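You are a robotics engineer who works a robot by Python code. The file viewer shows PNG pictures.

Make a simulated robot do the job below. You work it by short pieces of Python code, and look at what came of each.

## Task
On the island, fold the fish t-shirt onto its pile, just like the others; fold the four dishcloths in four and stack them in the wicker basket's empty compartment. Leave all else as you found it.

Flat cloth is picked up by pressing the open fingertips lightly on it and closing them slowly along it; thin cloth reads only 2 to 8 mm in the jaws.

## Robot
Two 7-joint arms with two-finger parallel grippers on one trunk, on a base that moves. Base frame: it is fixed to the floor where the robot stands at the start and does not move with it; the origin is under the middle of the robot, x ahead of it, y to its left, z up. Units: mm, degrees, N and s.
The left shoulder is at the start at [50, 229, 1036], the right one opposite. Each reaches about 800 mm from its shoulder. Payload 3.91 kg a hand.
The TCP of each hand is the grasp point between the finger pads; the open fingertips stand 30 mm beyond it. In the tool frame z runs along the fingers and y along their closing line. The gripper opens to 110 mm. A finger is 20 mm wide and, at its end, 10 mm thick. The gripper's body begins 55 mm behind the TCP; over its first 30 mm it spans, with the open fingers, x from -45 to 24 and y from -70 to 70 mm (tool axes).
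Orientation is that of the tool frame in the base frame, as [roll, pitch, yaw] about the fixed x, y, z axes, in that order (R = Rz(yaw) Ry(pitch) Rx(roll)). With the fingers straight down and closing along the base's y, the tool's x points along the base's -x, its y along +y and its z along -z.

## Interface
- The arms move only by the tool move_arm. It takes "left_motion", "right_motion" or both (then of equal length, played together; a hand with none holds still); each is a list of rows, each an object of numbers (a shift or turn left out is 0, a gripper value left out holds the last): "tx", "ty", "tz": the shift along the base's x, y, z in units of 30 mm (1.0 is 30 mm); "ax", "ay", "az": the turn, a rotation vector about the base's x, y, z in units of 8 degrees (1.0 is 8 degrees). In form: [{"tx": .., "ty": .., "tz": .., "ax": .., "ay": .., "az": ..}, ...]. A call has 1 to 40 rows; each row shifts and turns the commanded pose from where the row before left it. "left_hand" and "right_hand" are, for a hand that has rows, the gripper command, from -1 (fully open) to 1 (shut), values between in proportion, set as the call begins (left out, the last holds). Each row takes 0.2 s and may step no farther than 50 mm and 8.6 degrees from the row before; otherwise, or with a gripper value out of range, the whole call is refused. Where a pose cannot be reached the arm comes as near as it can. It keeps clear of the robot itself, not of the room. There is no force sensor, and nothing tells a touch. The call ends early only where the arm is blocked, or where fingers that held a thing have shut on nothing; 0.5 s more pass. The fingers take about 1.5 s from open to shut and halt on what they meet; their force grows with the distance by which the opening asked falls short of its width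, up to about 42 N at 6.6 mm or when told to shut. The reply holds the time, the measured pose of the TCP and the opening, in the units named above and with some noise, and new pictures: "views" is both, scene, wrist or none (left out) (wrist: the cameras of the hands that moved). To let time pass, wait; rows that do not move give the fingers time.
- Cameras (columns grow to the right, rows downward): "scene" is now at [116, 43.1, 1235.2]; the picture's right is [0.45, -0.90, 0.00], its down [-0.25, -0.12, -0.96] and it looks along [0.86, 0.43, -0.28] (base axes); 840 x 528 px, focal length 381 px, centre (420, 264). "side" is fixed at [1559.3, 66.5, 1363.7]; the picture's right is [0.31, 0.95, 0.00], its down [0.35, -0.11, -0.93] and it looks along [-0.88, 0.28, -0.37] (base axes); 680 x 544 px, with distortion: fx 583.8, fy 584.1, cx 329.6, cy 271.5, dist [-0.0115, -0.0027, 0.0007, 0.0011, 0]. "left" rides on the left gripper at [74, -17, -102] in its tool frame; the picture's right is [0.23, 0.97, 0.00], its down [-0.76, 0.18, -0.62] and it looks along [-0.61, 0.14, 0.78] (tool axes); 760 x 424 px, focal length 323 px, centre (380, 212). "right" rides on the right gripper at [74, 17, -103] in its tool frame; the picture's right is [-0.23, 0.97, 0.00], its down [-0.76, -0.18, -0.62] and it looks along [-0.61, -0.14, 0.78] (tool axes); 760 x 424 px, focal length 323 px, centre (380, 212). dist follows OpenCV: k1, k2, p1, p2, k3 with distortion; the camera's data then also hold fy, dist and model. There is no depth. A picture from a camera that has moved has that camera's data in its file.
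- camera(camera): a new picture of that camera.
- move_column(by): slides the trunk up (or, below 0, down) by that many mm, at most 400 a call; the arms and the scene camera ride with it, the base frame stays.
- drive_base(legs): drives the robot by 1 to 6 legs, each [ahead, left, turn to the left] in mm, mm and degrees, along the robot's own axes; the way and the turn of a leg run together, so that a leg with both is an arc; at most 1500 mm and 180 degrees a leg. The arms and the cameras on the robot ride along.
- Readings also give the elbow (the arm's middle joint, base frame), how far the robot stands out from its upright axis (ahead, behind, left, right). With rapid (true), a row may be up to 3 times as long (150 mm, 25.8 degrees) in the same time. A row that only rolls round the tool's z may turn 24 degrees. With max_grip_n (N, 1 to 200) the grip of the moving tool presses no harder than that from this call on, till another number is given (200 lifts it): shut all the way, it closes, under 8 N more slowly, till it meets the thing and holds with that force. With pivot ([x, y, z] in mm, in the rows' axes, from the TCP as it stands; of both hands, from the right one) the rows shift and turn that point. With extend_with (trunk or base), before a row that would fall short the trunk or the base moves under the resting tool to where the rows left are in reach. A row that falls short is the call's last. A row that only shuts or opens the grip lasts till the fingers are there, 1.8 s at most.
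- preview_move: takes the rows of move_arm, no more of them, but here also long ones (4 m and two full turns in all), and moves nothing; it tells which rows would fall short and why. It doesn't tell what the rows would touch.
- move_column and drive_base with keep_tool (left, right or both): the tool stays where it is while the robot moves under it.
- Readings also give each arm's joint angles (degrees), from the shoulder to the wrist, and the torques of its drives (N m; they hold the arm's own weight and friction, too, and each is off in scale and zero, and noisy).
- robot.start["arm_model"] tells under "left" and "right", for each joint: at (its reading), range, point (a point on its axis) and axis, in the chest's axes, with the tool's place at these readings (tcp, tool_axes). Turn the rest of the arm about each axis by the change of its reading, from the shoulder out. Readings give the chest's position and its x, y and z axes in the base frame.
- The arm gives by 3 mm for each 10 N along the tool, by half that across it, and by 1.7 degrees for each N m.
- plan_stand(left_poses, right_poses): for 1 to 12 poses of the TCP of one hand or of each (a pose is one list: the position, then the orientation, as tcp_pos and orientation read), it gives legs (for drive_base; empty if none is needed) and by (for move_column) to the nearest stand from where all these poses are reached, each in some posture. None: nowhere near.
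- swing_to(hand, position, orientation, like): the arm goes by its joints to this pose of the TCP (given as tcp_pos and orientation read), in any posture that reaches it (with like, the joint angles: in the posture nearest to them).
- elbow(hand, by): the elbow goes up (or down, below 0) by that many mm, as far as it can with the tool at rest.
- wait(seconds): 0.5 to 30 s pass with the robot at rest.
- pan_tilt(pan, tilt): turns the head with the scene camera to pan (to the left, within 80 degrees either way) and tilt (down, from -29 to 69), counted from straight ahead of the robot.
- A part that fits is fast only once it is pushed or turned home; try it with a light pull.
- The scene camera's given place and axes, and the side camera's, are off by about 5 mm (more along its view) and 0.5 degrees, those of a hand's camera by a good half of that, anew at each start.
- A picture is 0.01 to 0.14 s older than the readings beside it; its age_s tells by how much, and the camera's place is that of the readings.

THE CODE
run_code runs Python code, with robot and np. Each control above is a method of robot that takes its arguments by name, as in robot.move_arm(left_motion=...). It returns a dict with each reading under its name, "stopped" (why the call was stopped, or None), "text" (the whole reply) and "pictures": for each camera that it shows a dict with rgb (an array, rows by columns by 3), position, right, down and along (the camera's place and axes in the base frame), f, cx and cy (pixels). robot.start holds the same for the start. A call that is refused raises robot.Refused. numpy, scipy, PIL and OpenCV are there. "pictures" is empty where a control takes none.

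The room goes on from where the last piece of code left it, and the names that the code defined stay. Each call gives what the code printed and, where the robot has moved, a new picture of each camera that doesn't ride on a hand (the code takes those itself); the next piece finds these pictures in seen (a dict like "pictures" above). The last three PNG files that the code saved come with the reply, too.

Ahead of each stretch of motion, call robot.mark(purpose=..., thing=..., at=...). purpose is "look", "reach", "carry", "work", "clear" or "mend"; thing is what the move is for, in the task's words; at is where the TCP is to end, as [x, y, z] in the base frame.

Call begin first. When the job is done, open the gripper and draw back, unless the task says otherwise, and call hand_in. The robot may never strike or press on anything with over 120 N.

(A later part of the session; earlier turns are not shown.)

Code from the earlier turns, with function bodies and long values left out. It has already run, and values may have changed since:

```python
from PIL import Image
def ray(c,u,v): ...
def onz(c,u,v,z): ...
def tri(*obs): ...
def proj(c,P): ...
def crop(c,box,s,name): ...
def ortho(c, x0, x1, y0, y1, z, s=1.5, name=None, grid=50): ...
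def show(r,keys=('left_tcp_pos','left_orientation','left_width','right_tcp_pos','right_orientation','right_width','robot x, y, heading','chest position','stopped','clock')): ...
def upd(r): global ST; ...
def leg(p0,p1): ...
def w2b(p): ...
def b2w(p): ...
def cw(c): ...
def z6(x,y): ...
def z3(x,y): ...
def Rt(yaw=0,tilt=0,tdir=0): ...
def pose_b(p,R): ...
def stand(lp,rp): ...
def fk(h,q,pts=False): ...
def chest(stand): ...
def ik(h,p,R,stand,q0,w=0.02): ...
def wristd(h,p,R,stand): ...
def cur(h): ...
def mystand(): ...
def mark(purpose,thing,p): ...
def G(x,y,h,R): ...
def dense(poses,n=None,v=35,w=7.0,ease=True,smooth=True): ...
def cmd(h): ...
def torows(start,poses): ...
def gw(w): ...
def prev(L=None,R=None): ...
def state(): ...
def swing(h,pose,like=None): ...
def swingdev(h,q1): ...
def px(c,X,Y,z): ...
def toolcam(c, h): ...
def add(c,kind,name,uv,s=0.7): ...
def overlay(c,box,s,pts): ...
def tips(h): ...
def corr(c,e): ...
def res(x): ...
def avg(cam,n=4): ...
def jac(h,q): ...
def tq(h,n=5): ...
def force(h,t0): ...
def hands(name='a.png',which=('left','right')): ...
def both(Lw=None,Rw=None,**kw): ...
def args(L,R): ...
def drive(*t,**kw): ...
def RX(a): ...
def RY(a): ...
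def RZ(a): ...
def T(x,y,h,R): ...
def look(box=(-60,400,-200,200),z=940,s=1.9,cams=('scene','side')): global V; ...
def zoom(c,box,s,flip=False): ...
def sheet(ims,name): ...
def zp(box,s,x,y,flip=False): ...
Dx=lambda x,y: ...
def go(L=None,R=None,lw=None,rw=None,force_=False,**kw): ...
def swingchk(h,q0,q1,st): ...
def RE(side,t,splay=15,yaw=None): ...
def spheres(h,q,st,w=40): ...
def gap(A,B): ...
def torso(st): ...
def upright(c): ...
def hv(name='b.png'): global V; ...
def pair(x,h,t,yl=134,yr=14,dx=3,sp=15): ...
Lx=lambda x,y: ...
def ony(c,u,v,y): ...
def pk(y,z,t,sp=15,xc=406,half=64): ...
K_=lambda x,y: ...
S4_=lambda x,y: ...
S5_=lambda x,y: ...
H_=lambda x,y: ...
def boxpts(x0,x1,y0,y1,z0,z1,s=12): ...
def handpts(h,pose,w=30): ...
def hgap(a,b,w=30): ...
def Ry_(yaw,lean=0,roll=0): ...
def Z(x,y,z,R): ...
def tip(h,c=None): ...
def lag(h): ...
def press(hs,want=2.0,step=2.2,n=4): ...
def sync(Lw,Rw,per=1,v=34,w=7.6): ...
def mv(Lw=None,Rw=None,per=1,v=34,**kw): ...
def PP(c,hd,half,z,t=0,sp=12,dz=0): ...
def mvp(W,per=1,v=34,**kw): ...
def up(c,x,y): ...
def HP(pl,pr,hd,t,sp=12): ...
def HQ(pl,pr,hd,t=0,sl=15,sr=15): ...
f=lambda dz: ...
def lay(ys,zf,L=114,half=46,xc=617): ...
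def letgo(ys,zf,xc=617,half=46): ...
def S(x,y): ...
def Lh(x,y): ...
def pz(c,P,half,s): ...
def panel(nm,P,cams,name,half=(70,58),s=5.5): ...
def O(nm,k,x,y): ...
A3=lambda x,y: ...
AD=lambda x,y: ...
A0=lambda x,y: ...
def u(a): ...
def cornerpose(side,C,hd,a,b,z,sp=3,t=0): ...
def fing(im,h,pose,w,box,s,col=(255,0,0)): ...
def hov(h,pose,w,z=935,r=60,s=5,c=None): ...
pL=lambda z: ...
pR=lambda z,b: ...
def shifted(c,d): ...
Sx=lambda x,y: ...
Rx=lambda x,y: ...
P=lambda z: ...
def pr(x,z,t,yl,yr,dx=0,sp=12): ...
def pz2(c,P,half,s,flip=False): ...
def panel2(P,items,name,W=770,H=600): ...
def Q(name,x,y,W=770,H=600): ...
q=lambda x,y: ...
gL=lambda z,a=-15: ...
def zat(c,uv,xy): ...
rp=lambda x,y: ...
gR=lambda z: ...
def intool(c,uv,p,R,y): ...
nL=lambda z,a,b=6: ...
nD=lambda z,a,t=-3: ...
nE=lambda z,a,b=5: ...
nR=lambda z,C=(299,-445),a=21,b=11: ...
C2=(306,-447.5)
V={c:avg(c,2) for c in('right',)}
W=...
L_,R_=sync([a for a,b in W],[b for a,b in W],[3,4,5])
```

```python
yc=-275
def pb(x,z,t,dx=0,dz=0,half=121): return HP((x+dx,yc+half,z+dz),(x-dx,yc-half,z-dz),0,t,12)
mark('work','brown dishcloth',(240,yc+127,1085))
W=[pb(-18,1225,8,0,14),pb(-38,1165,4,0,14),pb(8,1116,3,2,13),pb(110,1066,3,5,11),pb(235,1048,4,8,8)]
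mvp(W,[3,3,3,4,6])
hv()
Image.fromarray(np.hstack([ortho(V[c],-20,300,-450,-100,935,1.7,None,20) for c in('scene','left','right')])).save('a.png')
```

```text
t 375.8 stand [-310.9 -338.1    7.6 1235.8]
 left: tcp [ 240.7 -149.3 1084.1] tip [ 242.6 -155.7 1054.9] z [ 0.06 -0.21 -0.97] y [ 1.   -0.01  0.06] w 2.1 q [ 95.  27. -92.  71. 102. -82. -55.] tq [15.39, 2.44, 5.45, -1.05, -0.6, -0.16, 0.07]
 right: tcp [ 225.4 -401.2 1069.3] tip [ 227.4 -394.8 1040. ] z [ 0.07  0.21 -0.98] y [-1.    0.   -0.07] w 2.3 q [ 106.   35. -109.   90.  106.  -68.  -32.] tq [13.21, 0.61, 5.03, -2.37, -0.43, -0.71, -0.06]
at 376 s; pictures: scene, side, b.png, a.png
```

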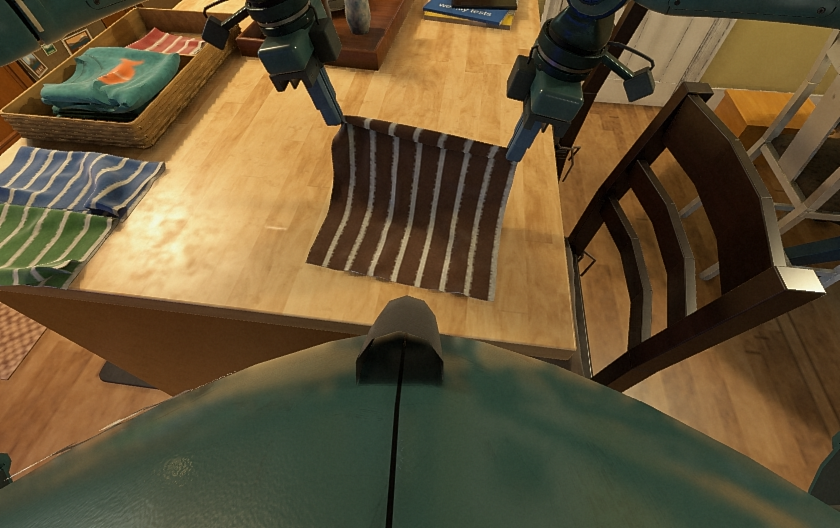

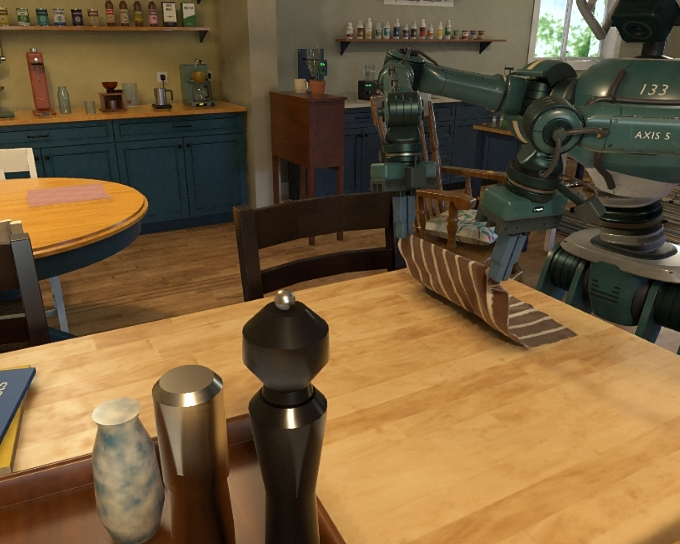

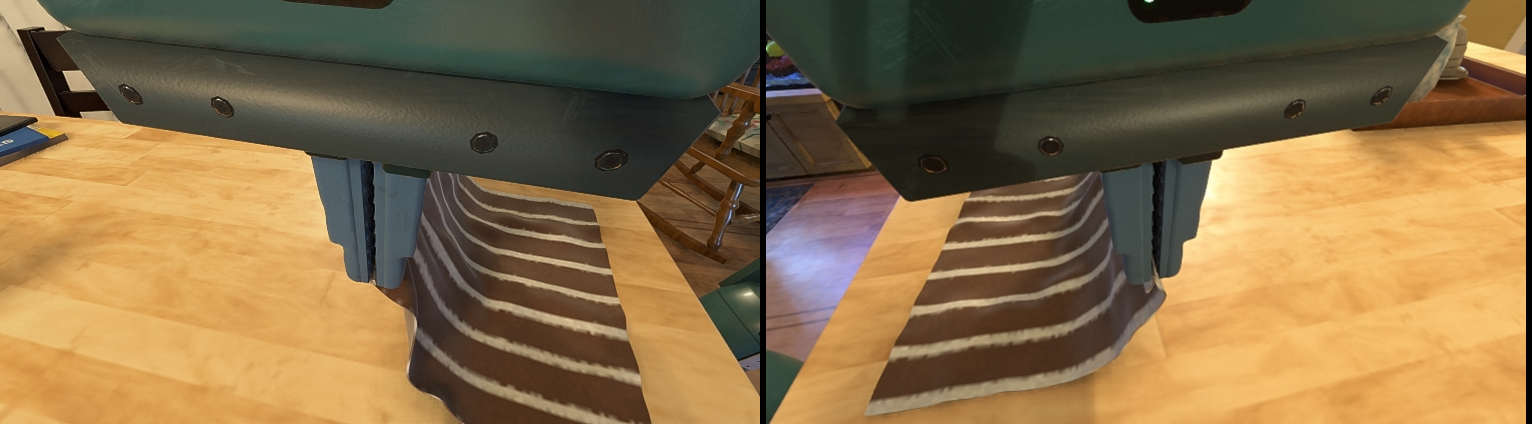

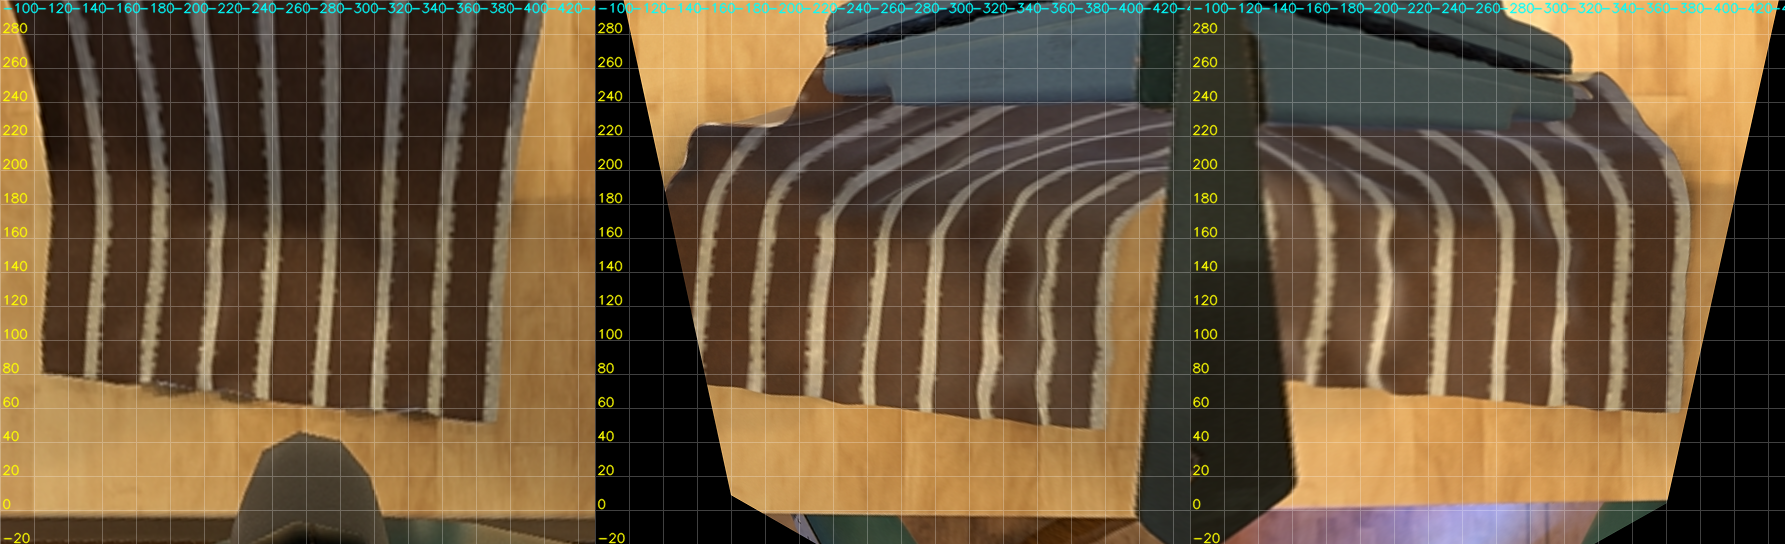

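```python
mark('work','brown dishcloth',(72,-131,980))
Lp=[(196,-151,1048,8),(148,-146,1024,14),(108,-142,986,20),(86,-140,952,24)]
Rp=[(188,-390,1026,6),(148,-385,1008,9),(112,-381,982,11),(89,-379,957,12)]
hds=[-1,-3,-4,-5]
Lw=[Z(x,y,z,RZ(h)@RE('left',t,12)) for (x,y,z,t),h in zip(Lp,hds)];Rw=[Z(x,y,z,RZ(h)@RE('right',t,12)) for (x,y,z,t),h in zip(Rp,hds)]
mv(Lw,Rw,[2,2,2,3])
hv()
Image.fromarray(np.hstack([ortho(V[c],10,250,-430,-90,937,1.7,None,20) for c in('scene','left','right')])).save('a.png')
```

```text
t 378.5 stand [-311.1 -338.     7.6 1234.9]
 left: tcp [  75.  -133.   978.8] tip [  86.3 -140.2  952. ] z [ 0.38 -0.24 -0.89] y [ 0.91 -0.08  0.41] w 2.1 q [  85.   57. -102.  127.   61.  -56.  -27.] tq [9.72, 0.35, 5.81, 1.13, -0.17, 0.07, 0.0]
 right: tcp [  82.  -384.4  986.7] tip [  88.6 -378.5  958. ] z [ 0.22  0.2  -0.96] y [-0.97  0.09 -0.21] w 2.3 q [ 105.   37. -120.  126.   71.  -56.   16.] tq [10.28, 0.42, 4.93, -0.62, -0.19, -0.15, -0.06]
at 379 s; pictures: scene, side, b.png, a.png
```

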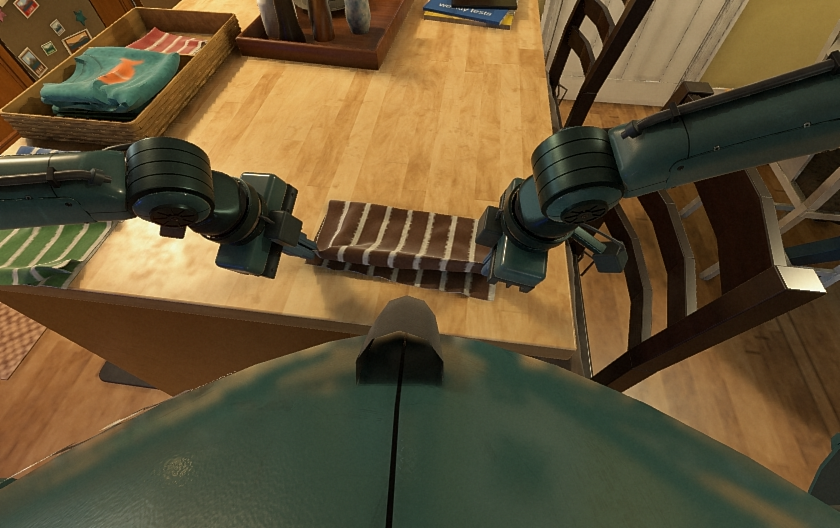

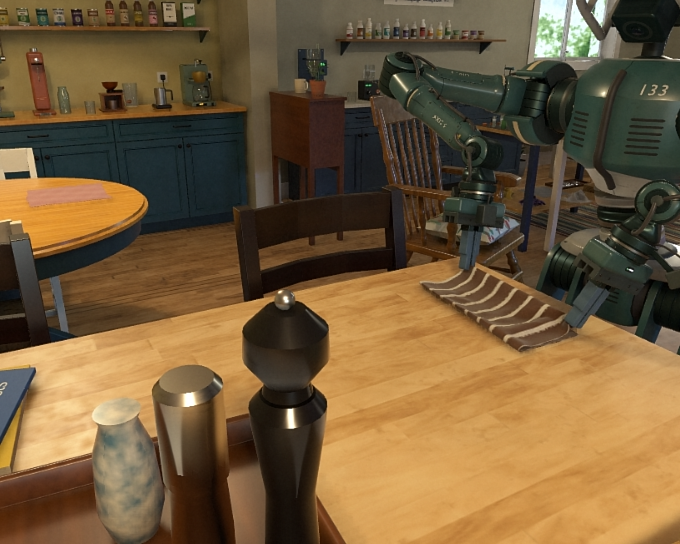

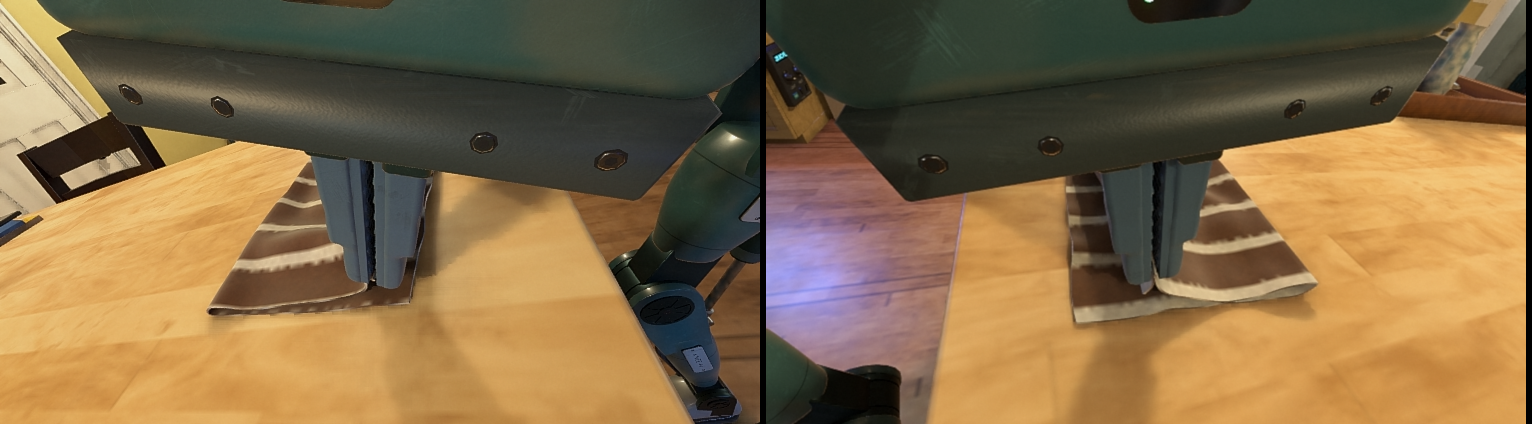

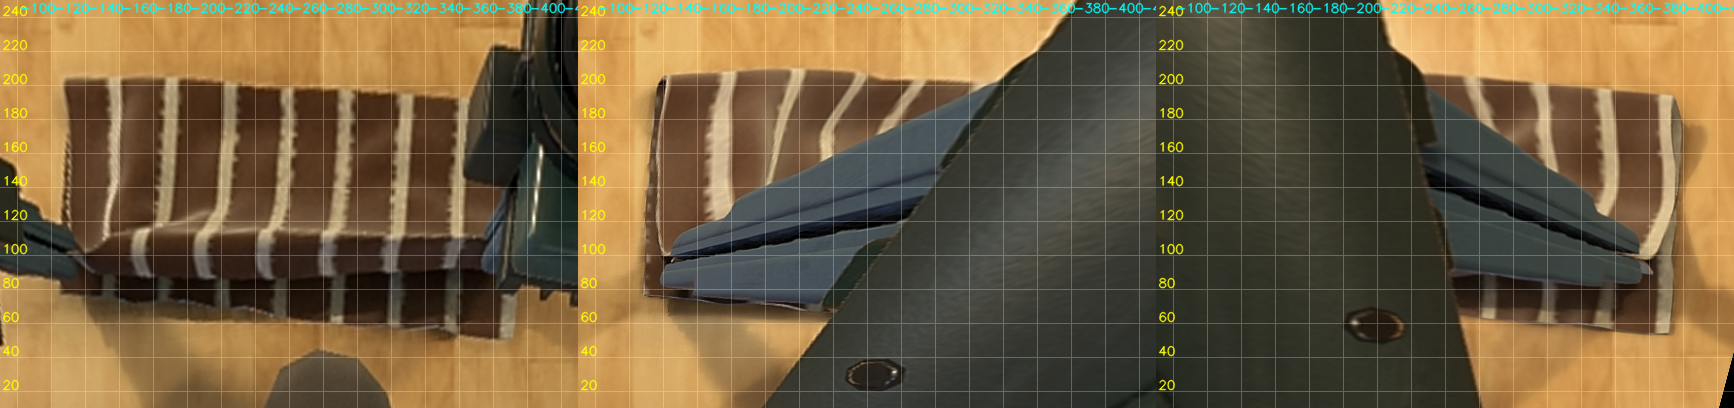

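```python
mark('work','brown dishcloth',(74,-385,986))
def pq(l,r,tl,tr): return Z(*l,RZ(-5)@RE('left',tl,12)),Z(*r,RZ(-5)@RE('right',tr,12))
mvp([pq((86,-139,951),(80,-380,957),24,12)],[2])
mark('clear','brown dishcloth',(110,-135,1085))
W=[pq((85,-139,952),(78,-380,958),24,12),pq((79,-137,960),(73,-381,965),22,12),pq((75,-134,988),(72,-384,990),15,9),pq((112,-140,1055),(105,-392,1055),4,4)]
mvp(W,[2,2,2,3],lw=36,rw=36)
hv()
Image.fromarray(np.hstack([ortho(V[c],10,250,-430,-90,938,1.7,None,20) for c in('scene','left','right')])).save('a.png')
```

```text
t 379.3 stand [-311.2 -338.     7.6 1234.9]
 left: tcp [  75.  -132.6  977.8] tip [  86.2 -139.9  951. ] z [ 0.38 -0.24 -0.89] y [ 0.91 -0.08  0.4 ] w 2.1 q [  84.   57. -102.  127.   61.  -56.  -27.] tq [9.0, 1.44, 5.54, 0.9, -0.34, 0.0, 0.0]
 right: tcp [  73.4 -385.1  986.5] tip [  80.1 -379.3  957.8] z [ 0.22  0.19 -0.96] y [-0.97  0.09 -0.21] w 2.3 q [ 105.   37. -120.  128.   70.  -57.   18.] tq [10.57, 0.62, 4.59, -0.17, -0.25, -0.26, 0.02]
t 382.0 stand [-311.1 -337.9    7.6 1236. ]
 left: tcp [ 110.4 -133.3 1084.7] tip [ 112.  -139.7 1055.4] z [ 0.05 -0.21 -0.98] y [ 0.99 -0.09  0.07] w 36.1 q [ 98.  47. -94. 107. 101. -78. -43.] tq [11.64, -0.85, 6.6, -0.3, 0.01, 0.24, 0.07]
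 right: tcp [ 101.5 -397.5 1085.4] tip [ 104.  -391.4 1056.1] z [ 0.08  0.2  -0.98] y [-0.99  0.09 -0.07] w 36.3 q [ 115.   42. -112.  120.  101.  -65.   -5.] tq [10.42, -1.18, 5.72, -1.95, -0.11, 0.06, -0.1]
at 382 s; pictures: scene, side, b.png, a.png
```

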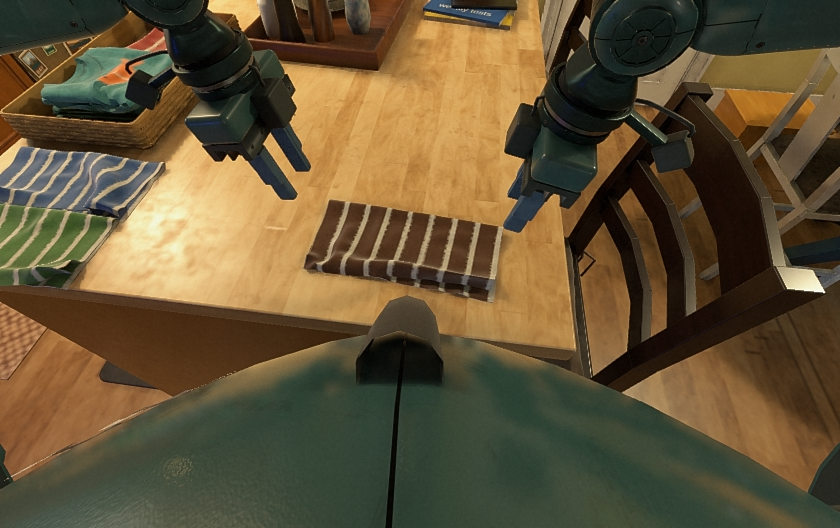

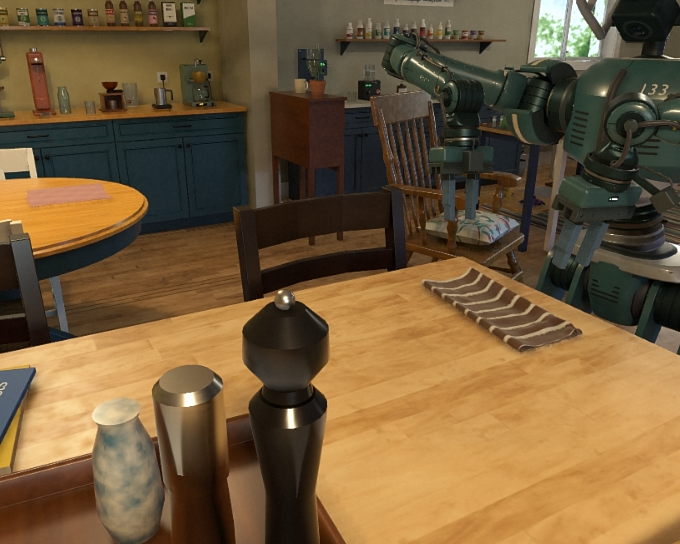

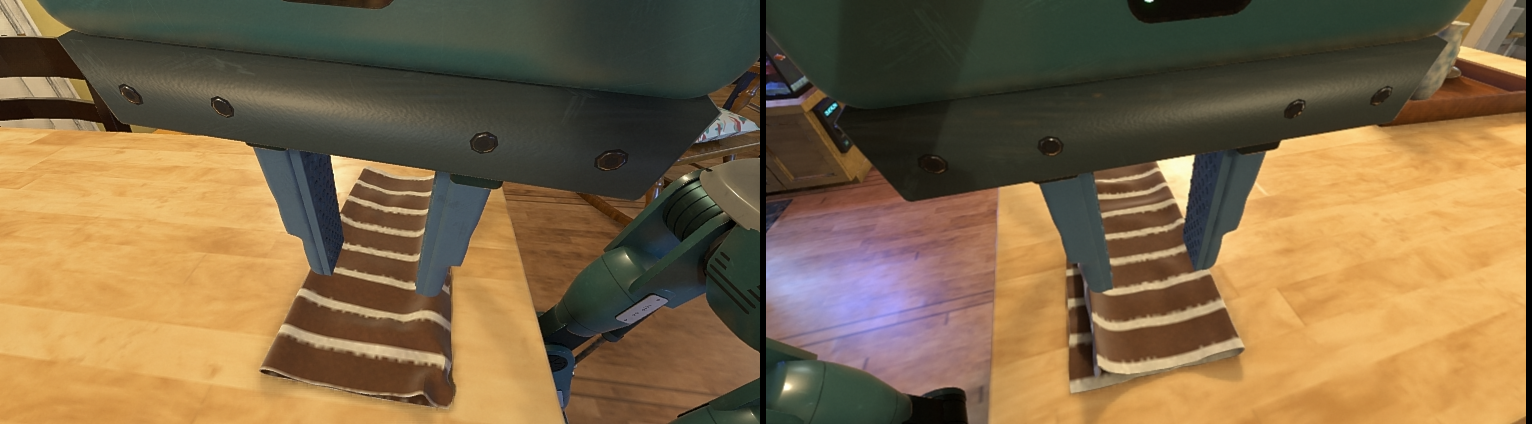

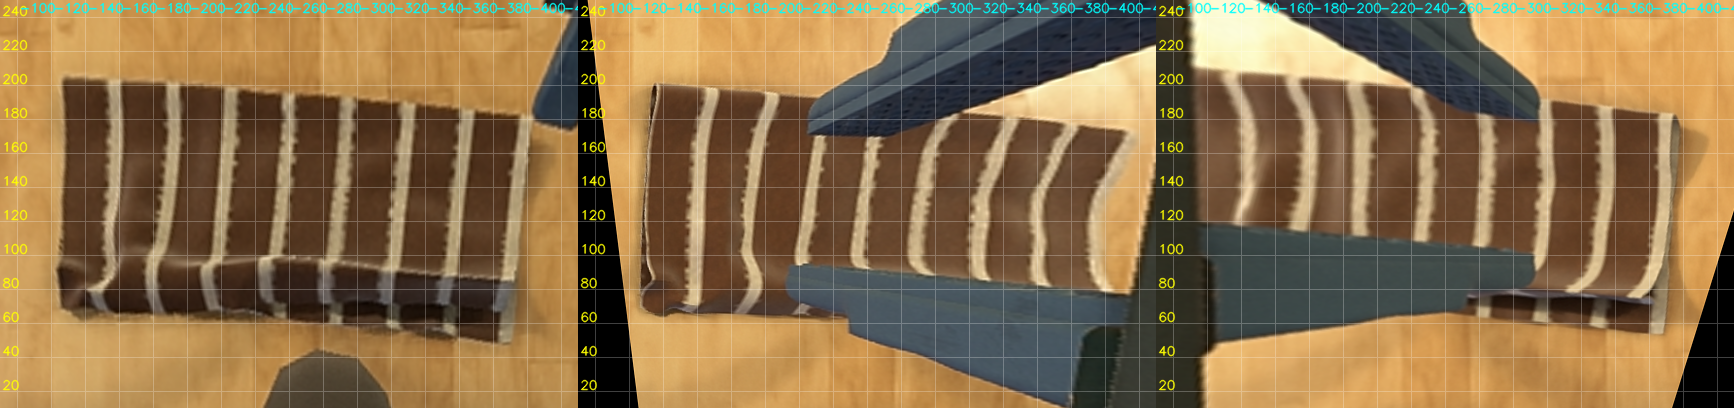

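```python
P=HQ((179,-266,936),(104,-261,936),-94,0,14,22)
print(hgap(*P,36),hgap(*HQ((179,-266,936),(104,-261,936),-94,0,18,24),36))
for st in[(-315,y,h,1235) for y in(-60,0,60) for h in(-40,-50,-60)]:
    a=ik('left',*P[0],st,[95,30,-105,90,90,-70,-60]);b=ik('right',*P[1],st,[95,30,-105,90,90,-70,20]);print(st,wristd('left',*P[0],st),wristd('right',*P[1],st),a[:2],b[:2])
```

```text
42 52
(-315, -60, -40, 1235) 513 456 (array([  86.,   31., -100.,   74.,  104.,  -81., -104.]), 0.0) (array([  86.,    3., -103.,   91.,   66.,  -65.,   60.]), 0.0)
(-315, -60, -50, 1235) 473 489 (array([  88.,   48., -103.,   86.,  104.,  -78.,  -99.]), 0.0) (array([  86.,   -9., -104.,   81.,   71.,  -62.,   51.]), 0.0)
(-315, -60, -60, 1235) 437 520 (array([  91.,   65., -106.,   96.,  103.,  -75.,  -96.]), 0.0) (array([  85.,  -21., -103.,   71.,   74.,  -61.,   42.]), 0.0)
(-315, 0, -40, 1235) 556 458 (array([  85.,   19.,  -98.,   57.,  104.,  -84., -108.]), 0.0) (array([  87.,   10., -103.,   90.,   69.,  -61.,   52.]), 0.0)
(-315, 0, -50, 1235) 516 494 (array([  86.,   37., -100.,   72.,  105.,  -80., -101.]), 0.0) (array([  87.,   -3., -104.,   80.,   74.,  -59.,   43.]), 0.0)
(-315, 0, -60, 1235) 478 528 (array([  88.,   54., -103.,   85.,  105.,  -77.,  -97.]), 0.0) (array([  86.,  -16., -104.,   68.,   79.,  -58.,   33.]), 0.0)
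(-315, 60, -40, 1235) 601 468 (array([  83.,    1.,  -95.,   28.,  104.,  -88., -118.]), 0.1) (array([  88.,   16., -104.,   88.,   73.,  -58.,   42.]), 0.0)
(-315, 60, -50, 1235) 561 506 (array([  84.,   24.,  -97.,   54.,  105.,  -83., -106.]), 0.0) (array([  85.,    2., -102.,   76.,   76.,  -58.,   33.]), 0.0)
(-315, 60, -60, 1235) 522 542 (array([  86.,   43., -100.,   70.,  106.,  -79., -100.]), 0.0) (array([  85.,  -12., -103.,   62.,   83.,  -57.,   23.]), 0.0)
at 382 s; pictures: none, as the robot has not moved
```

```python
mark('reach','brown dishcloth',(187,-266,1015))
drive((-316,0,-47));state()
hq=lambda z,l=(179,-266),r=(104,-261):HQ((*l,z),(*r,z),-94,0,15,22)
W=[HQ((160,-215,1045),(0,-325,1045),-70,2,14,16),hq(988)]
L_,R_=sync([a for a,b in W],[b for a,b in W],[4,5]);print([hgap(a,b,36) for a,b in zip(L_,R_)])
go(L_,R_)
hv()
sheet([hov('left',hq(937)[0],36,z=938,r=65,s=4.6),hov('right',hq(937)[1],36,z=938,r=65,s=4.6)],'a.png')
```

```text
stand (np.float64(-316.4), np.float64(-3.2), -48.1, np.float64(1236.0)) None None
 left: tcp [  92.  -232.5 1084.4] tip [  87.7 -237.4 1055.1] z [-0.15 -0.16 -0.98] y [ 0.49 -0.87  0.07] w 36.1 q [ 98.  47. -94. 107. 101. -78. -43.] tq [11.28, -0.27, 6.4, -0.25, 0.11, 0.17, 0.02]
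 right: tcp [-129.9 -376.2 1085.5] tip [-123.4 -374.8 1056.2] z [ 0.22  0.05 -0.98] y [-0.5   0.86 -0.07] w 36.3 q [ 115.   42. -112.  120.  101.  -65.   -5.] tq [10.8, -1.31, 5.54, -1.75, -0.1, 0.11, -0.05]
[190, 179, 164, 145, 121, 97, 76, 57, 44]
t 388.4 stand [-316.3   -2.9  -48.1 1237. ]
 left: tcp [ 187.4 -267.1 1017.7] tip [ 179.5 -266.6  988.8] z [-0.26  0.02 -0.96] y [-0.07 -1.    0.  ] w 36.1 q [  88.   34.  -94.   70.  105.  -88. -101.] tq [14.63, -0.34, 6.06, 0.09, 0.32, -0.14, 0.0]
 right: tcp [  92.7 -259.4 1016.3] tip [ 103.9 -260.3  988.5] z [ 0.37 -0.03 -0.93] y [ 0.07  1.   -0.  ] w 36.3 q [ 103.   -3. -114.   84.   90.  -52.   46.] tq [13.56, 2.19, 5.76, -2.01, -0.26, 0.19, -0.06]
at 388 s; pictures: scene, side, b.png, a.png
```

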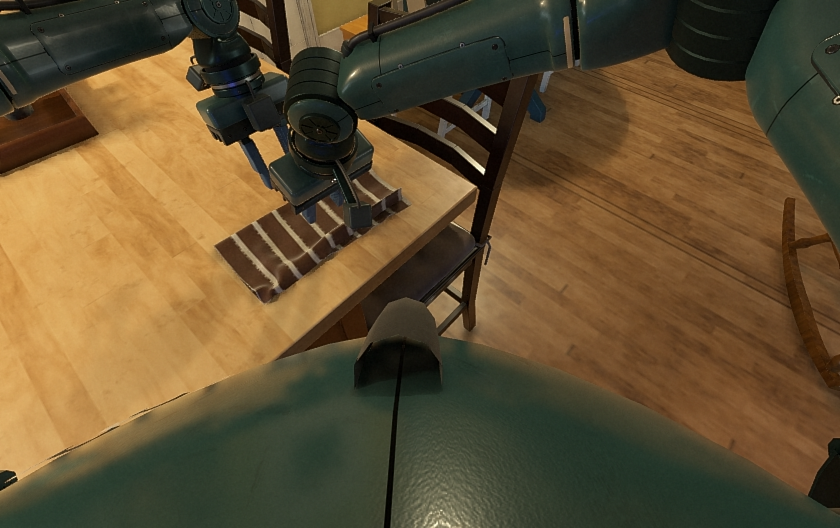

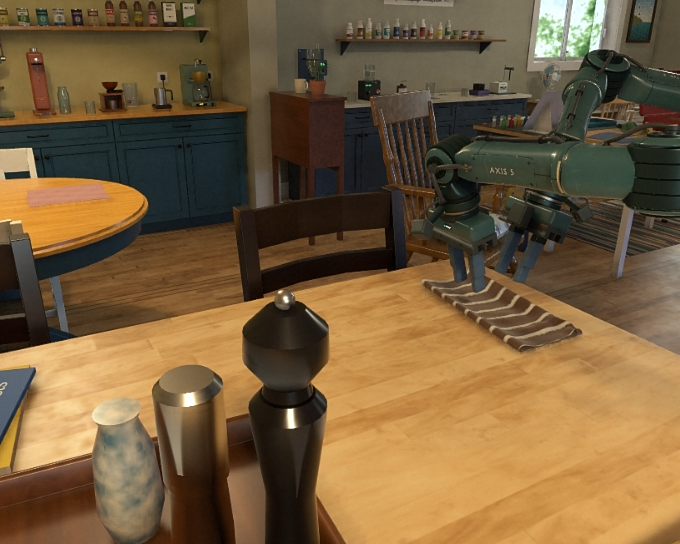

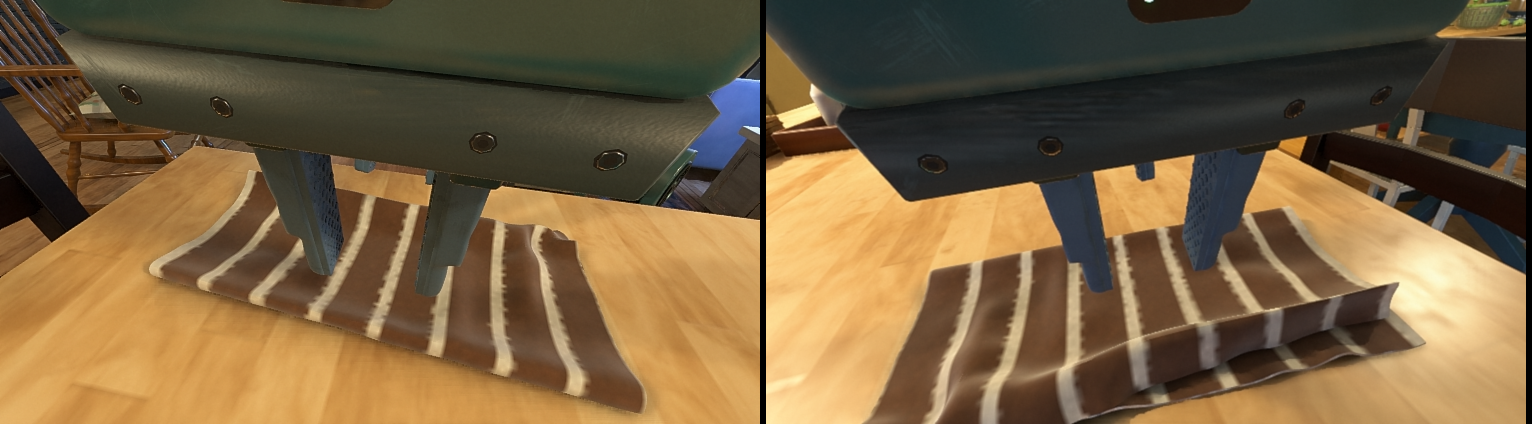

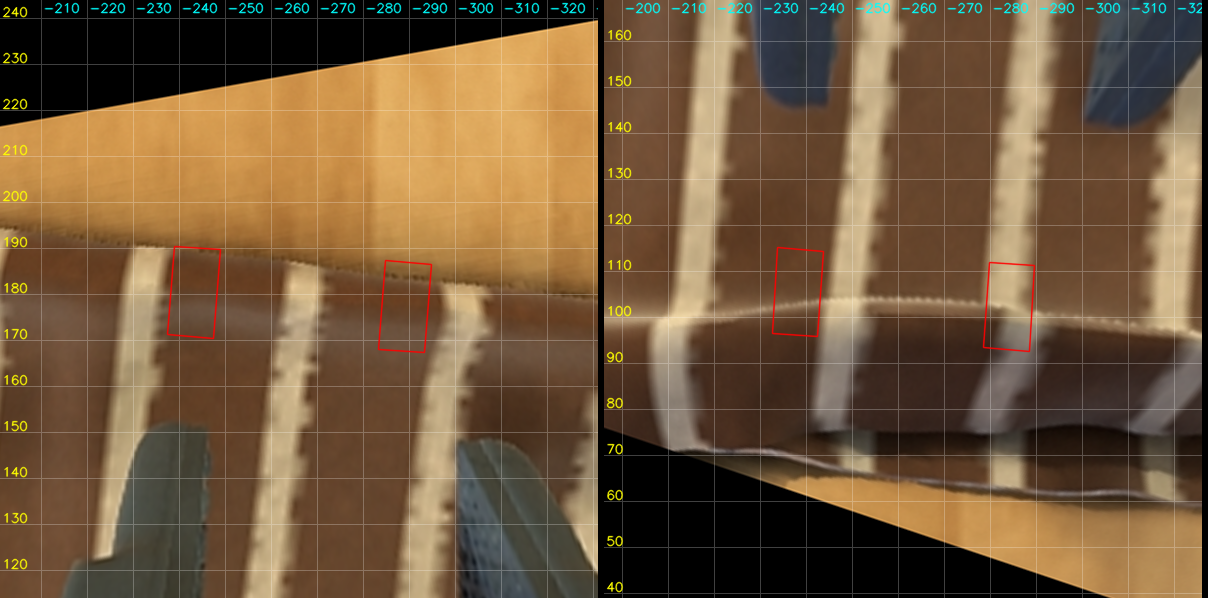

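```python
hq=lambda z:HQ((176,-272,z-1.2),(108,-256.5,z+1.2),-94,0,15,22)
print(hgap(*hq(936),36))
mark('reach','brown dishcloth',(184,-272,963))
mvp([hq(952),hq(935.5)],[2,3])
press(['left','right'],2.2,2)
mark('work','brown dishcloth',(184,-272,963))
go(lw=0,rw=0)
hv()
```

```text
38
   right off by [-0.3  0.8  3.2]
t 389.8 stand [-316.9   -2.6  -48.1 1237.1]
 left: tcp [ 183.4 -272.8  964.7] tip [ 175.7 -272.4  935.7] z [-0.26  0.01 -0.97] y [-0.07 -1.    0.  ] w 36.1 q [  84.   32.  -96.   68.  104.  -82. -103.] tq [13.04, -0.24, 4.82, 0.37, 0.13, -0.06, -0.02]
 right: tcp [  96.5 -255.   967.7] tip [ 107.8 -255.8  939.9] z [ 0.38 -0.03 -0.93] y [ 0.07  1.   -0.  ] w 36.3 q [  98.   -6. -117.   81.   85.  -48.   49.] tq [10.72, 0.17, 3.99, -1.75, -0.12, -0.01, -0.1]
press {'left': (3.3, np.float64(935.6)), 'right': (3.3, np.float64(940.0))}
   left off by [-0.4 -0.1  3.4]
   right off by [-0.1  1.2  3.1]
t 392.5 stand [-317.1   -2.3  -48.1 1237. ]
 left: tcp [ 183.4 -272.6  964.7] tip [ 175.7 -272.2  935.7] z [-0.26  0.01 -0.97] y [-0.07 -1.    0.  ] w 3.1 q [  84.   32.  -96.   68.  103.  -82. -103.] tq [11.8, 0.08, 4.19, 0.17, 0.1, 0.13, 0.01]
 right: tcp [  96.7 -254.5  967.6] tip [ 108.2 -255.2  939.9] z [ 0.38 -0.02 -0.92] y [0.07 1.   0.  ] w 2.1 q [  98.   -6. -117.   81.   84.  -48.   48.] tq [11.79, 1.85, 3.49, -1.83, -0.25, -0.25, -0.01]
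at 393 s; pictures: scene, side, b.png
```

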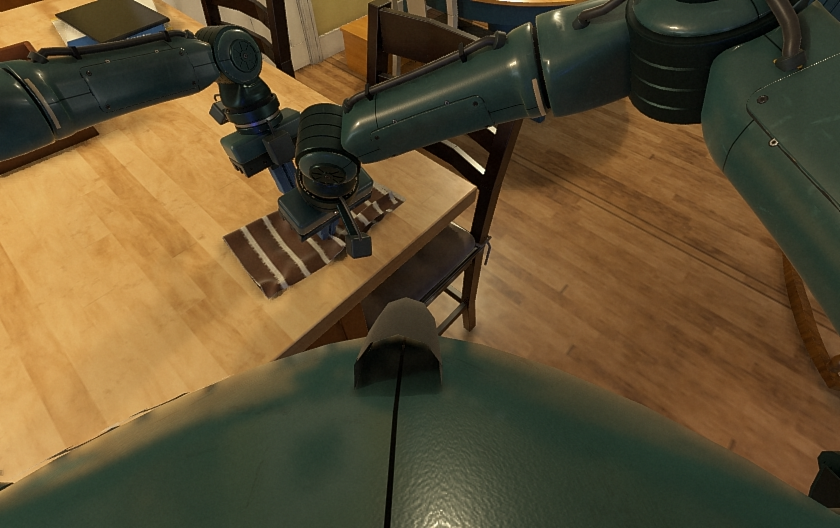

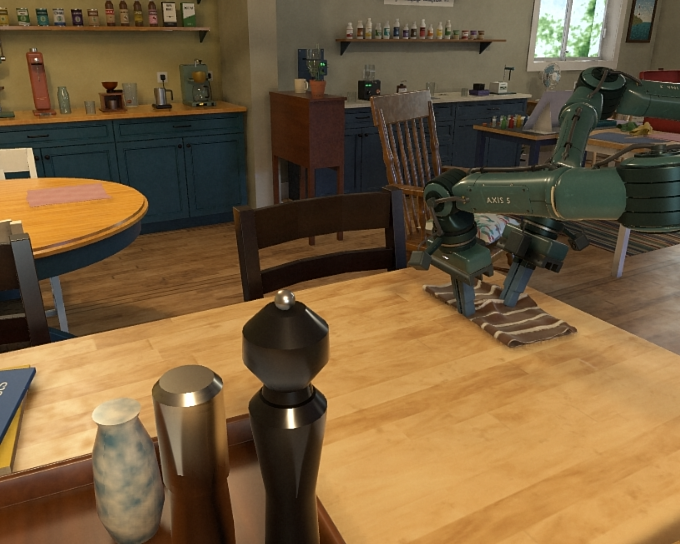

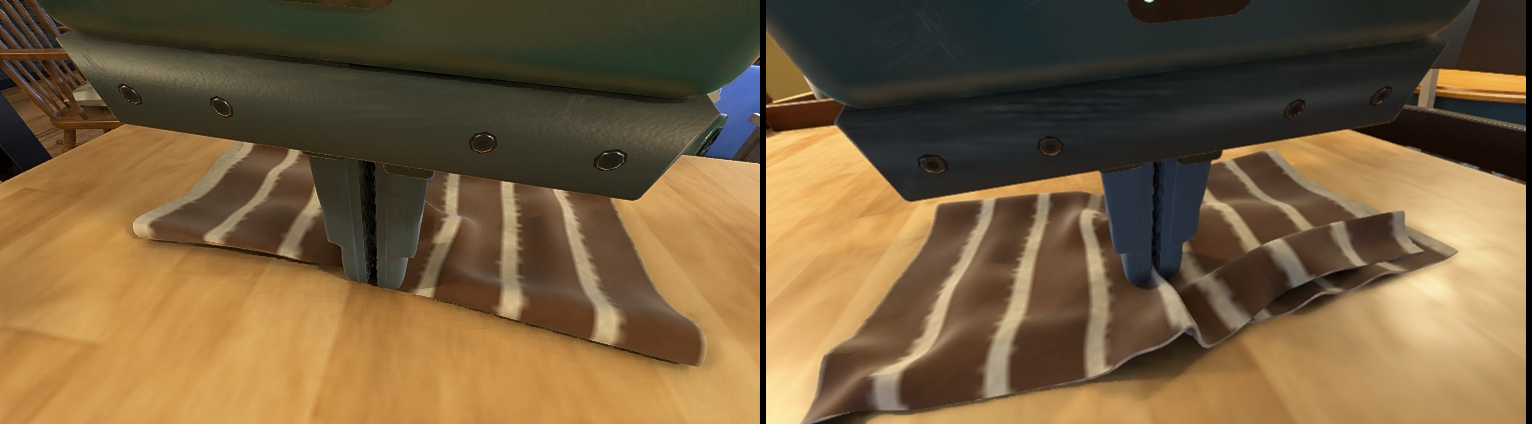

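```python
sheet([zoom(V['right'],(300,180,560,400),3.4,True),zoom(V['left'],(280,190,500,330),3.4,True)],'a.png')
Image.fromarray(np.hstack([ortho(V[c],30,230,-420,-100,937,1.8,None,20) for c in('scene','left','right')])).save('b.png')
```

```text
at 393 s; pictures: a.png, b.png
```

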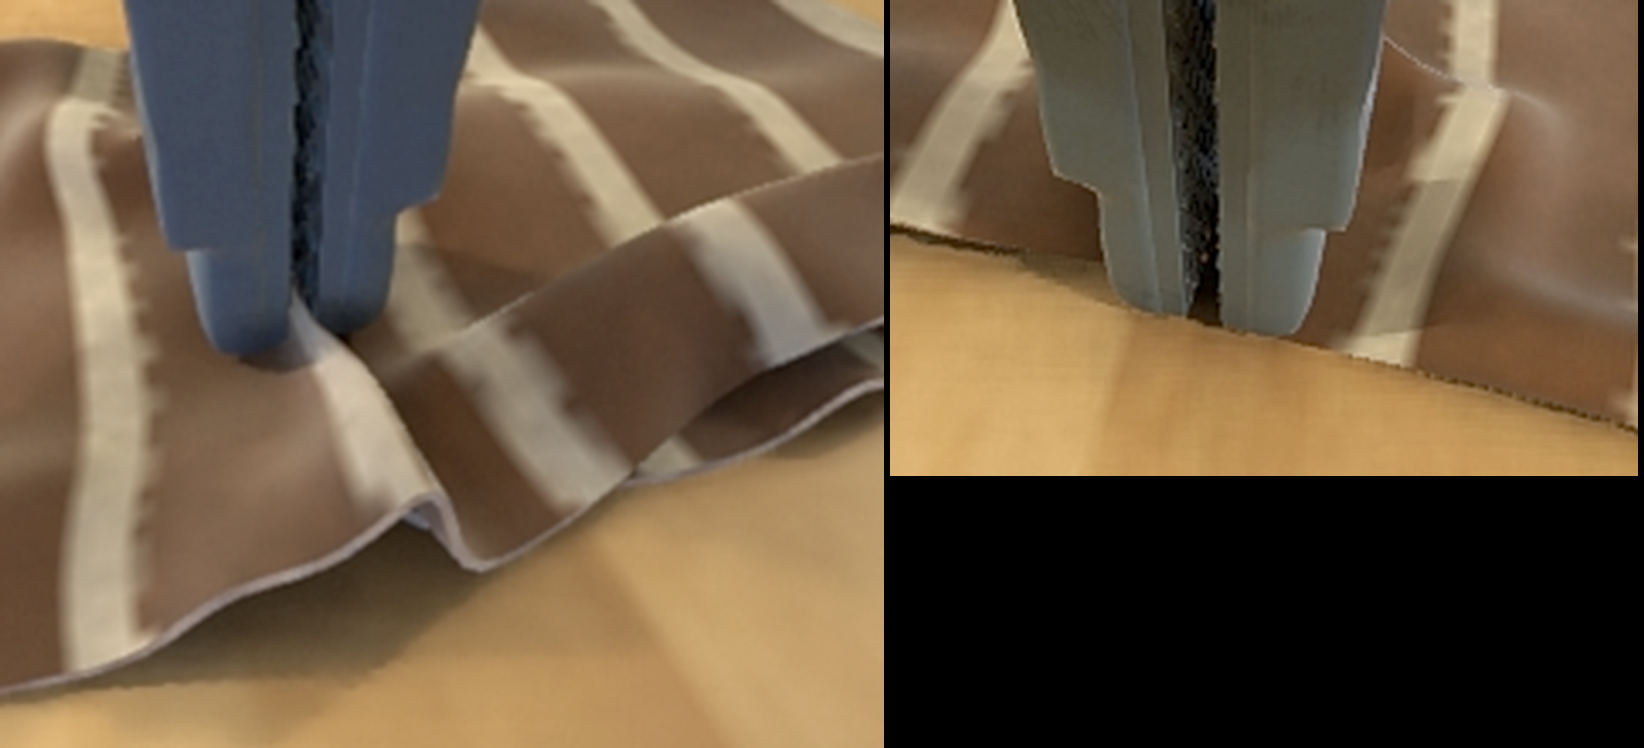

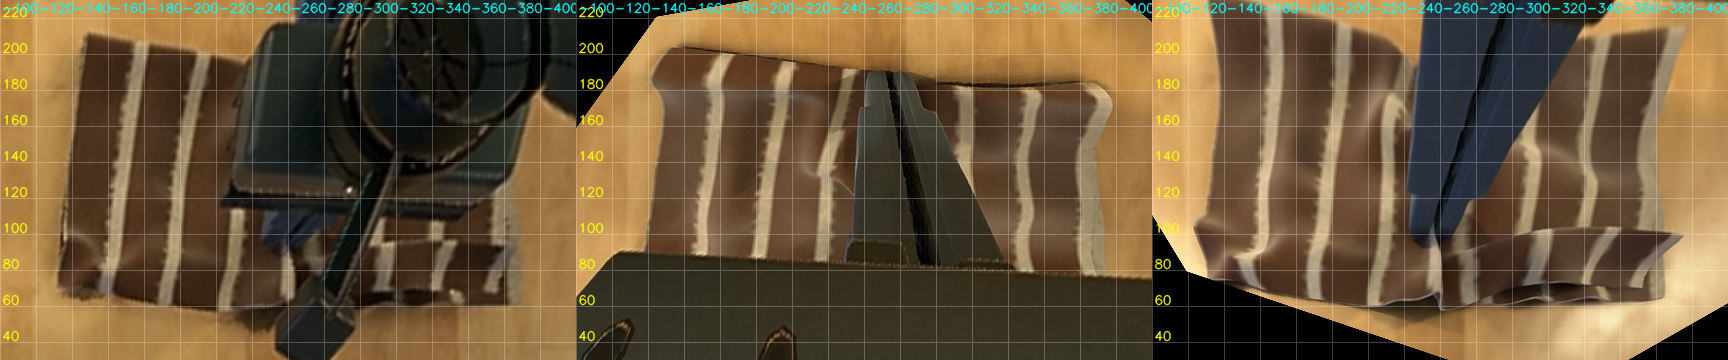

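```python
mark('work','brown dishcloth',(170,-268,1175))
W=[HQ((176,-272,965),(108,-256,968),-94,0,16,21),HQ((172,-268,1060),(106,-257,1062),-90,0,18,21),HQ((164,-262,1146),(102,-262,1147),-82,0,20,20)]
L_,R_=sync([a for a,b in W],[b for a,b in W],[2,4,4]);print([hgap(a,b,4) for a,b in zip(L_,R_)])
go(L_,R_)
hv()
sheet([zoom(V['scene'],(190,60,400,260),3.6),zoom(V['side'],(430,130,560,270),5)],'a.png')
```

```text
[38, 38, 38, 38, 38, 38, 37, 37, 36, 35]
t 395.5 stand [-316.4   -2.8  -48.1 1236.4]
 left: tcp [ 173.9 -261.3 1174.1] tip [ 163.7 -262.7 1145.9] z [-0.34 -0.04 -0.94] y [ 0.14 -0.99 -0.  ] w 3.1 q [ 102.   36.  -89.   70.  117. -100.  -85.] tq [14.08, -1.24, 6.04, -0.08, 0.35, 0.03, 0.1]
 right: tcp [  91.7 -262.2 1174.8] tip [ 101.9 -260.8 1146.6] z [ 0.34  0.05 -0.94] y [-0.14  0.99  0.  ] w 2.1 q [113.   1. -97.  78. 107. -70.  21.] tq [13.26, 3.31, 5.73, -2.55, -0.25, 0.3, -0.03]
at 396 s; pictures: scene, side, b.png, a.png
```

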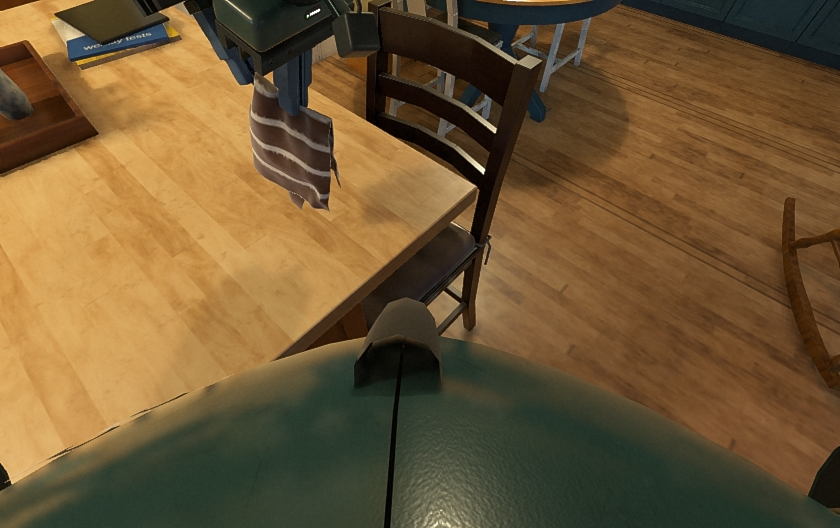

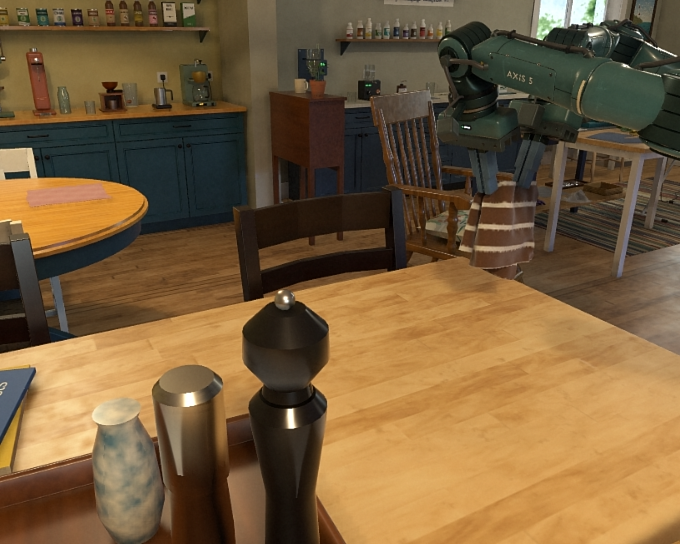

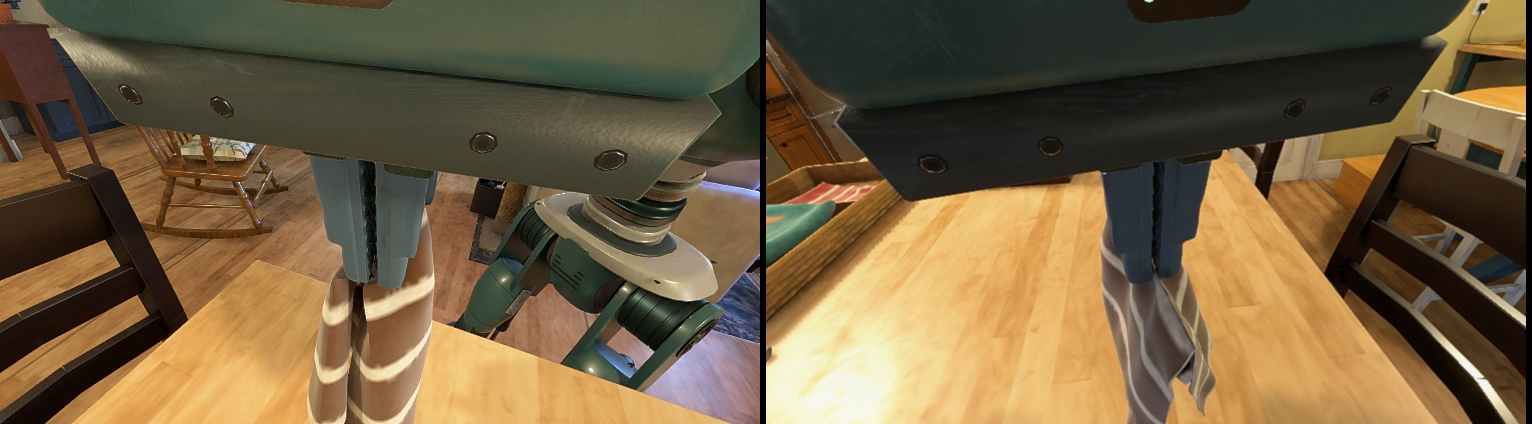

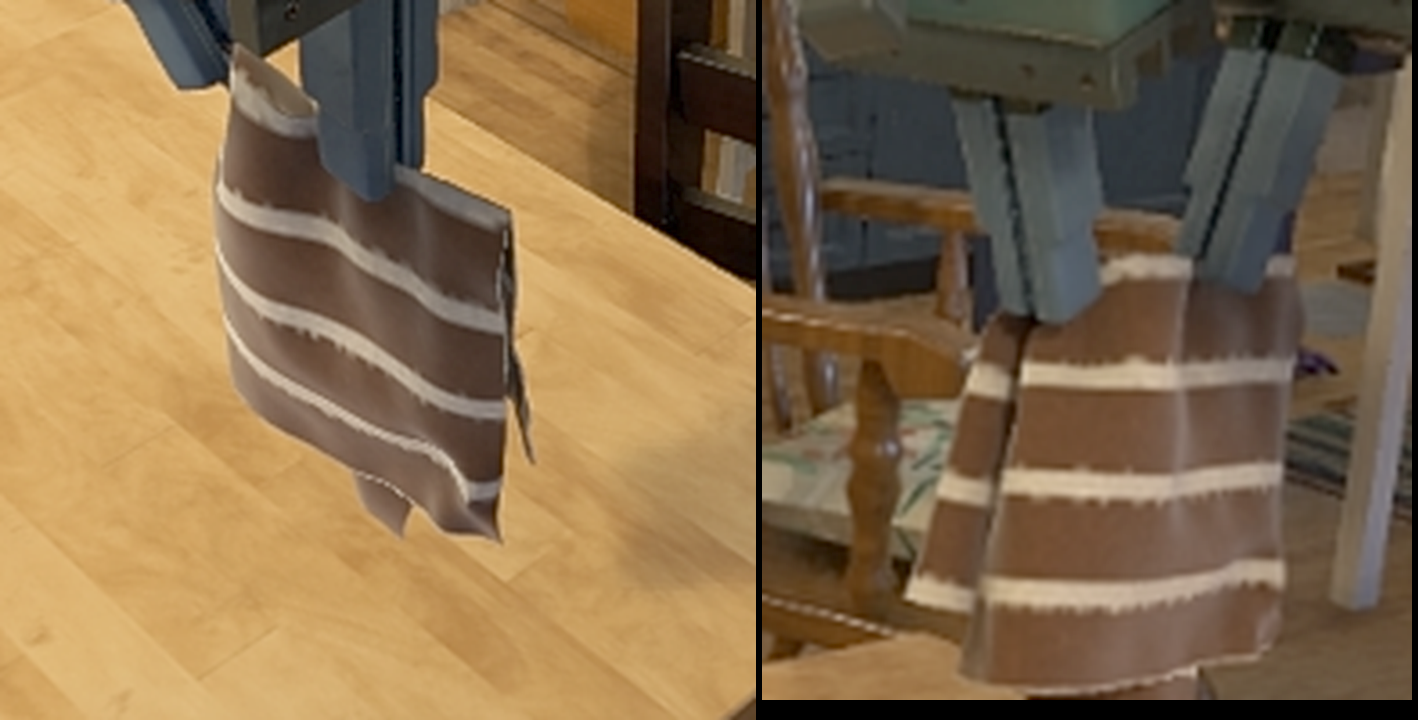

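```python
V={c:avg(c,5) for c in('scene','side','left','right')}
bS=(235,60,365,225);bD=(445,165,555,295);bR=(310,215,480,424)
sheet([zoom(V['scene'],bS,4.6),zoom(V['side'],bD,5.8),zoom(V['right'],bR,3.4,True)],'a.png')
```

```text
at 396 s; pictures: a.png
```

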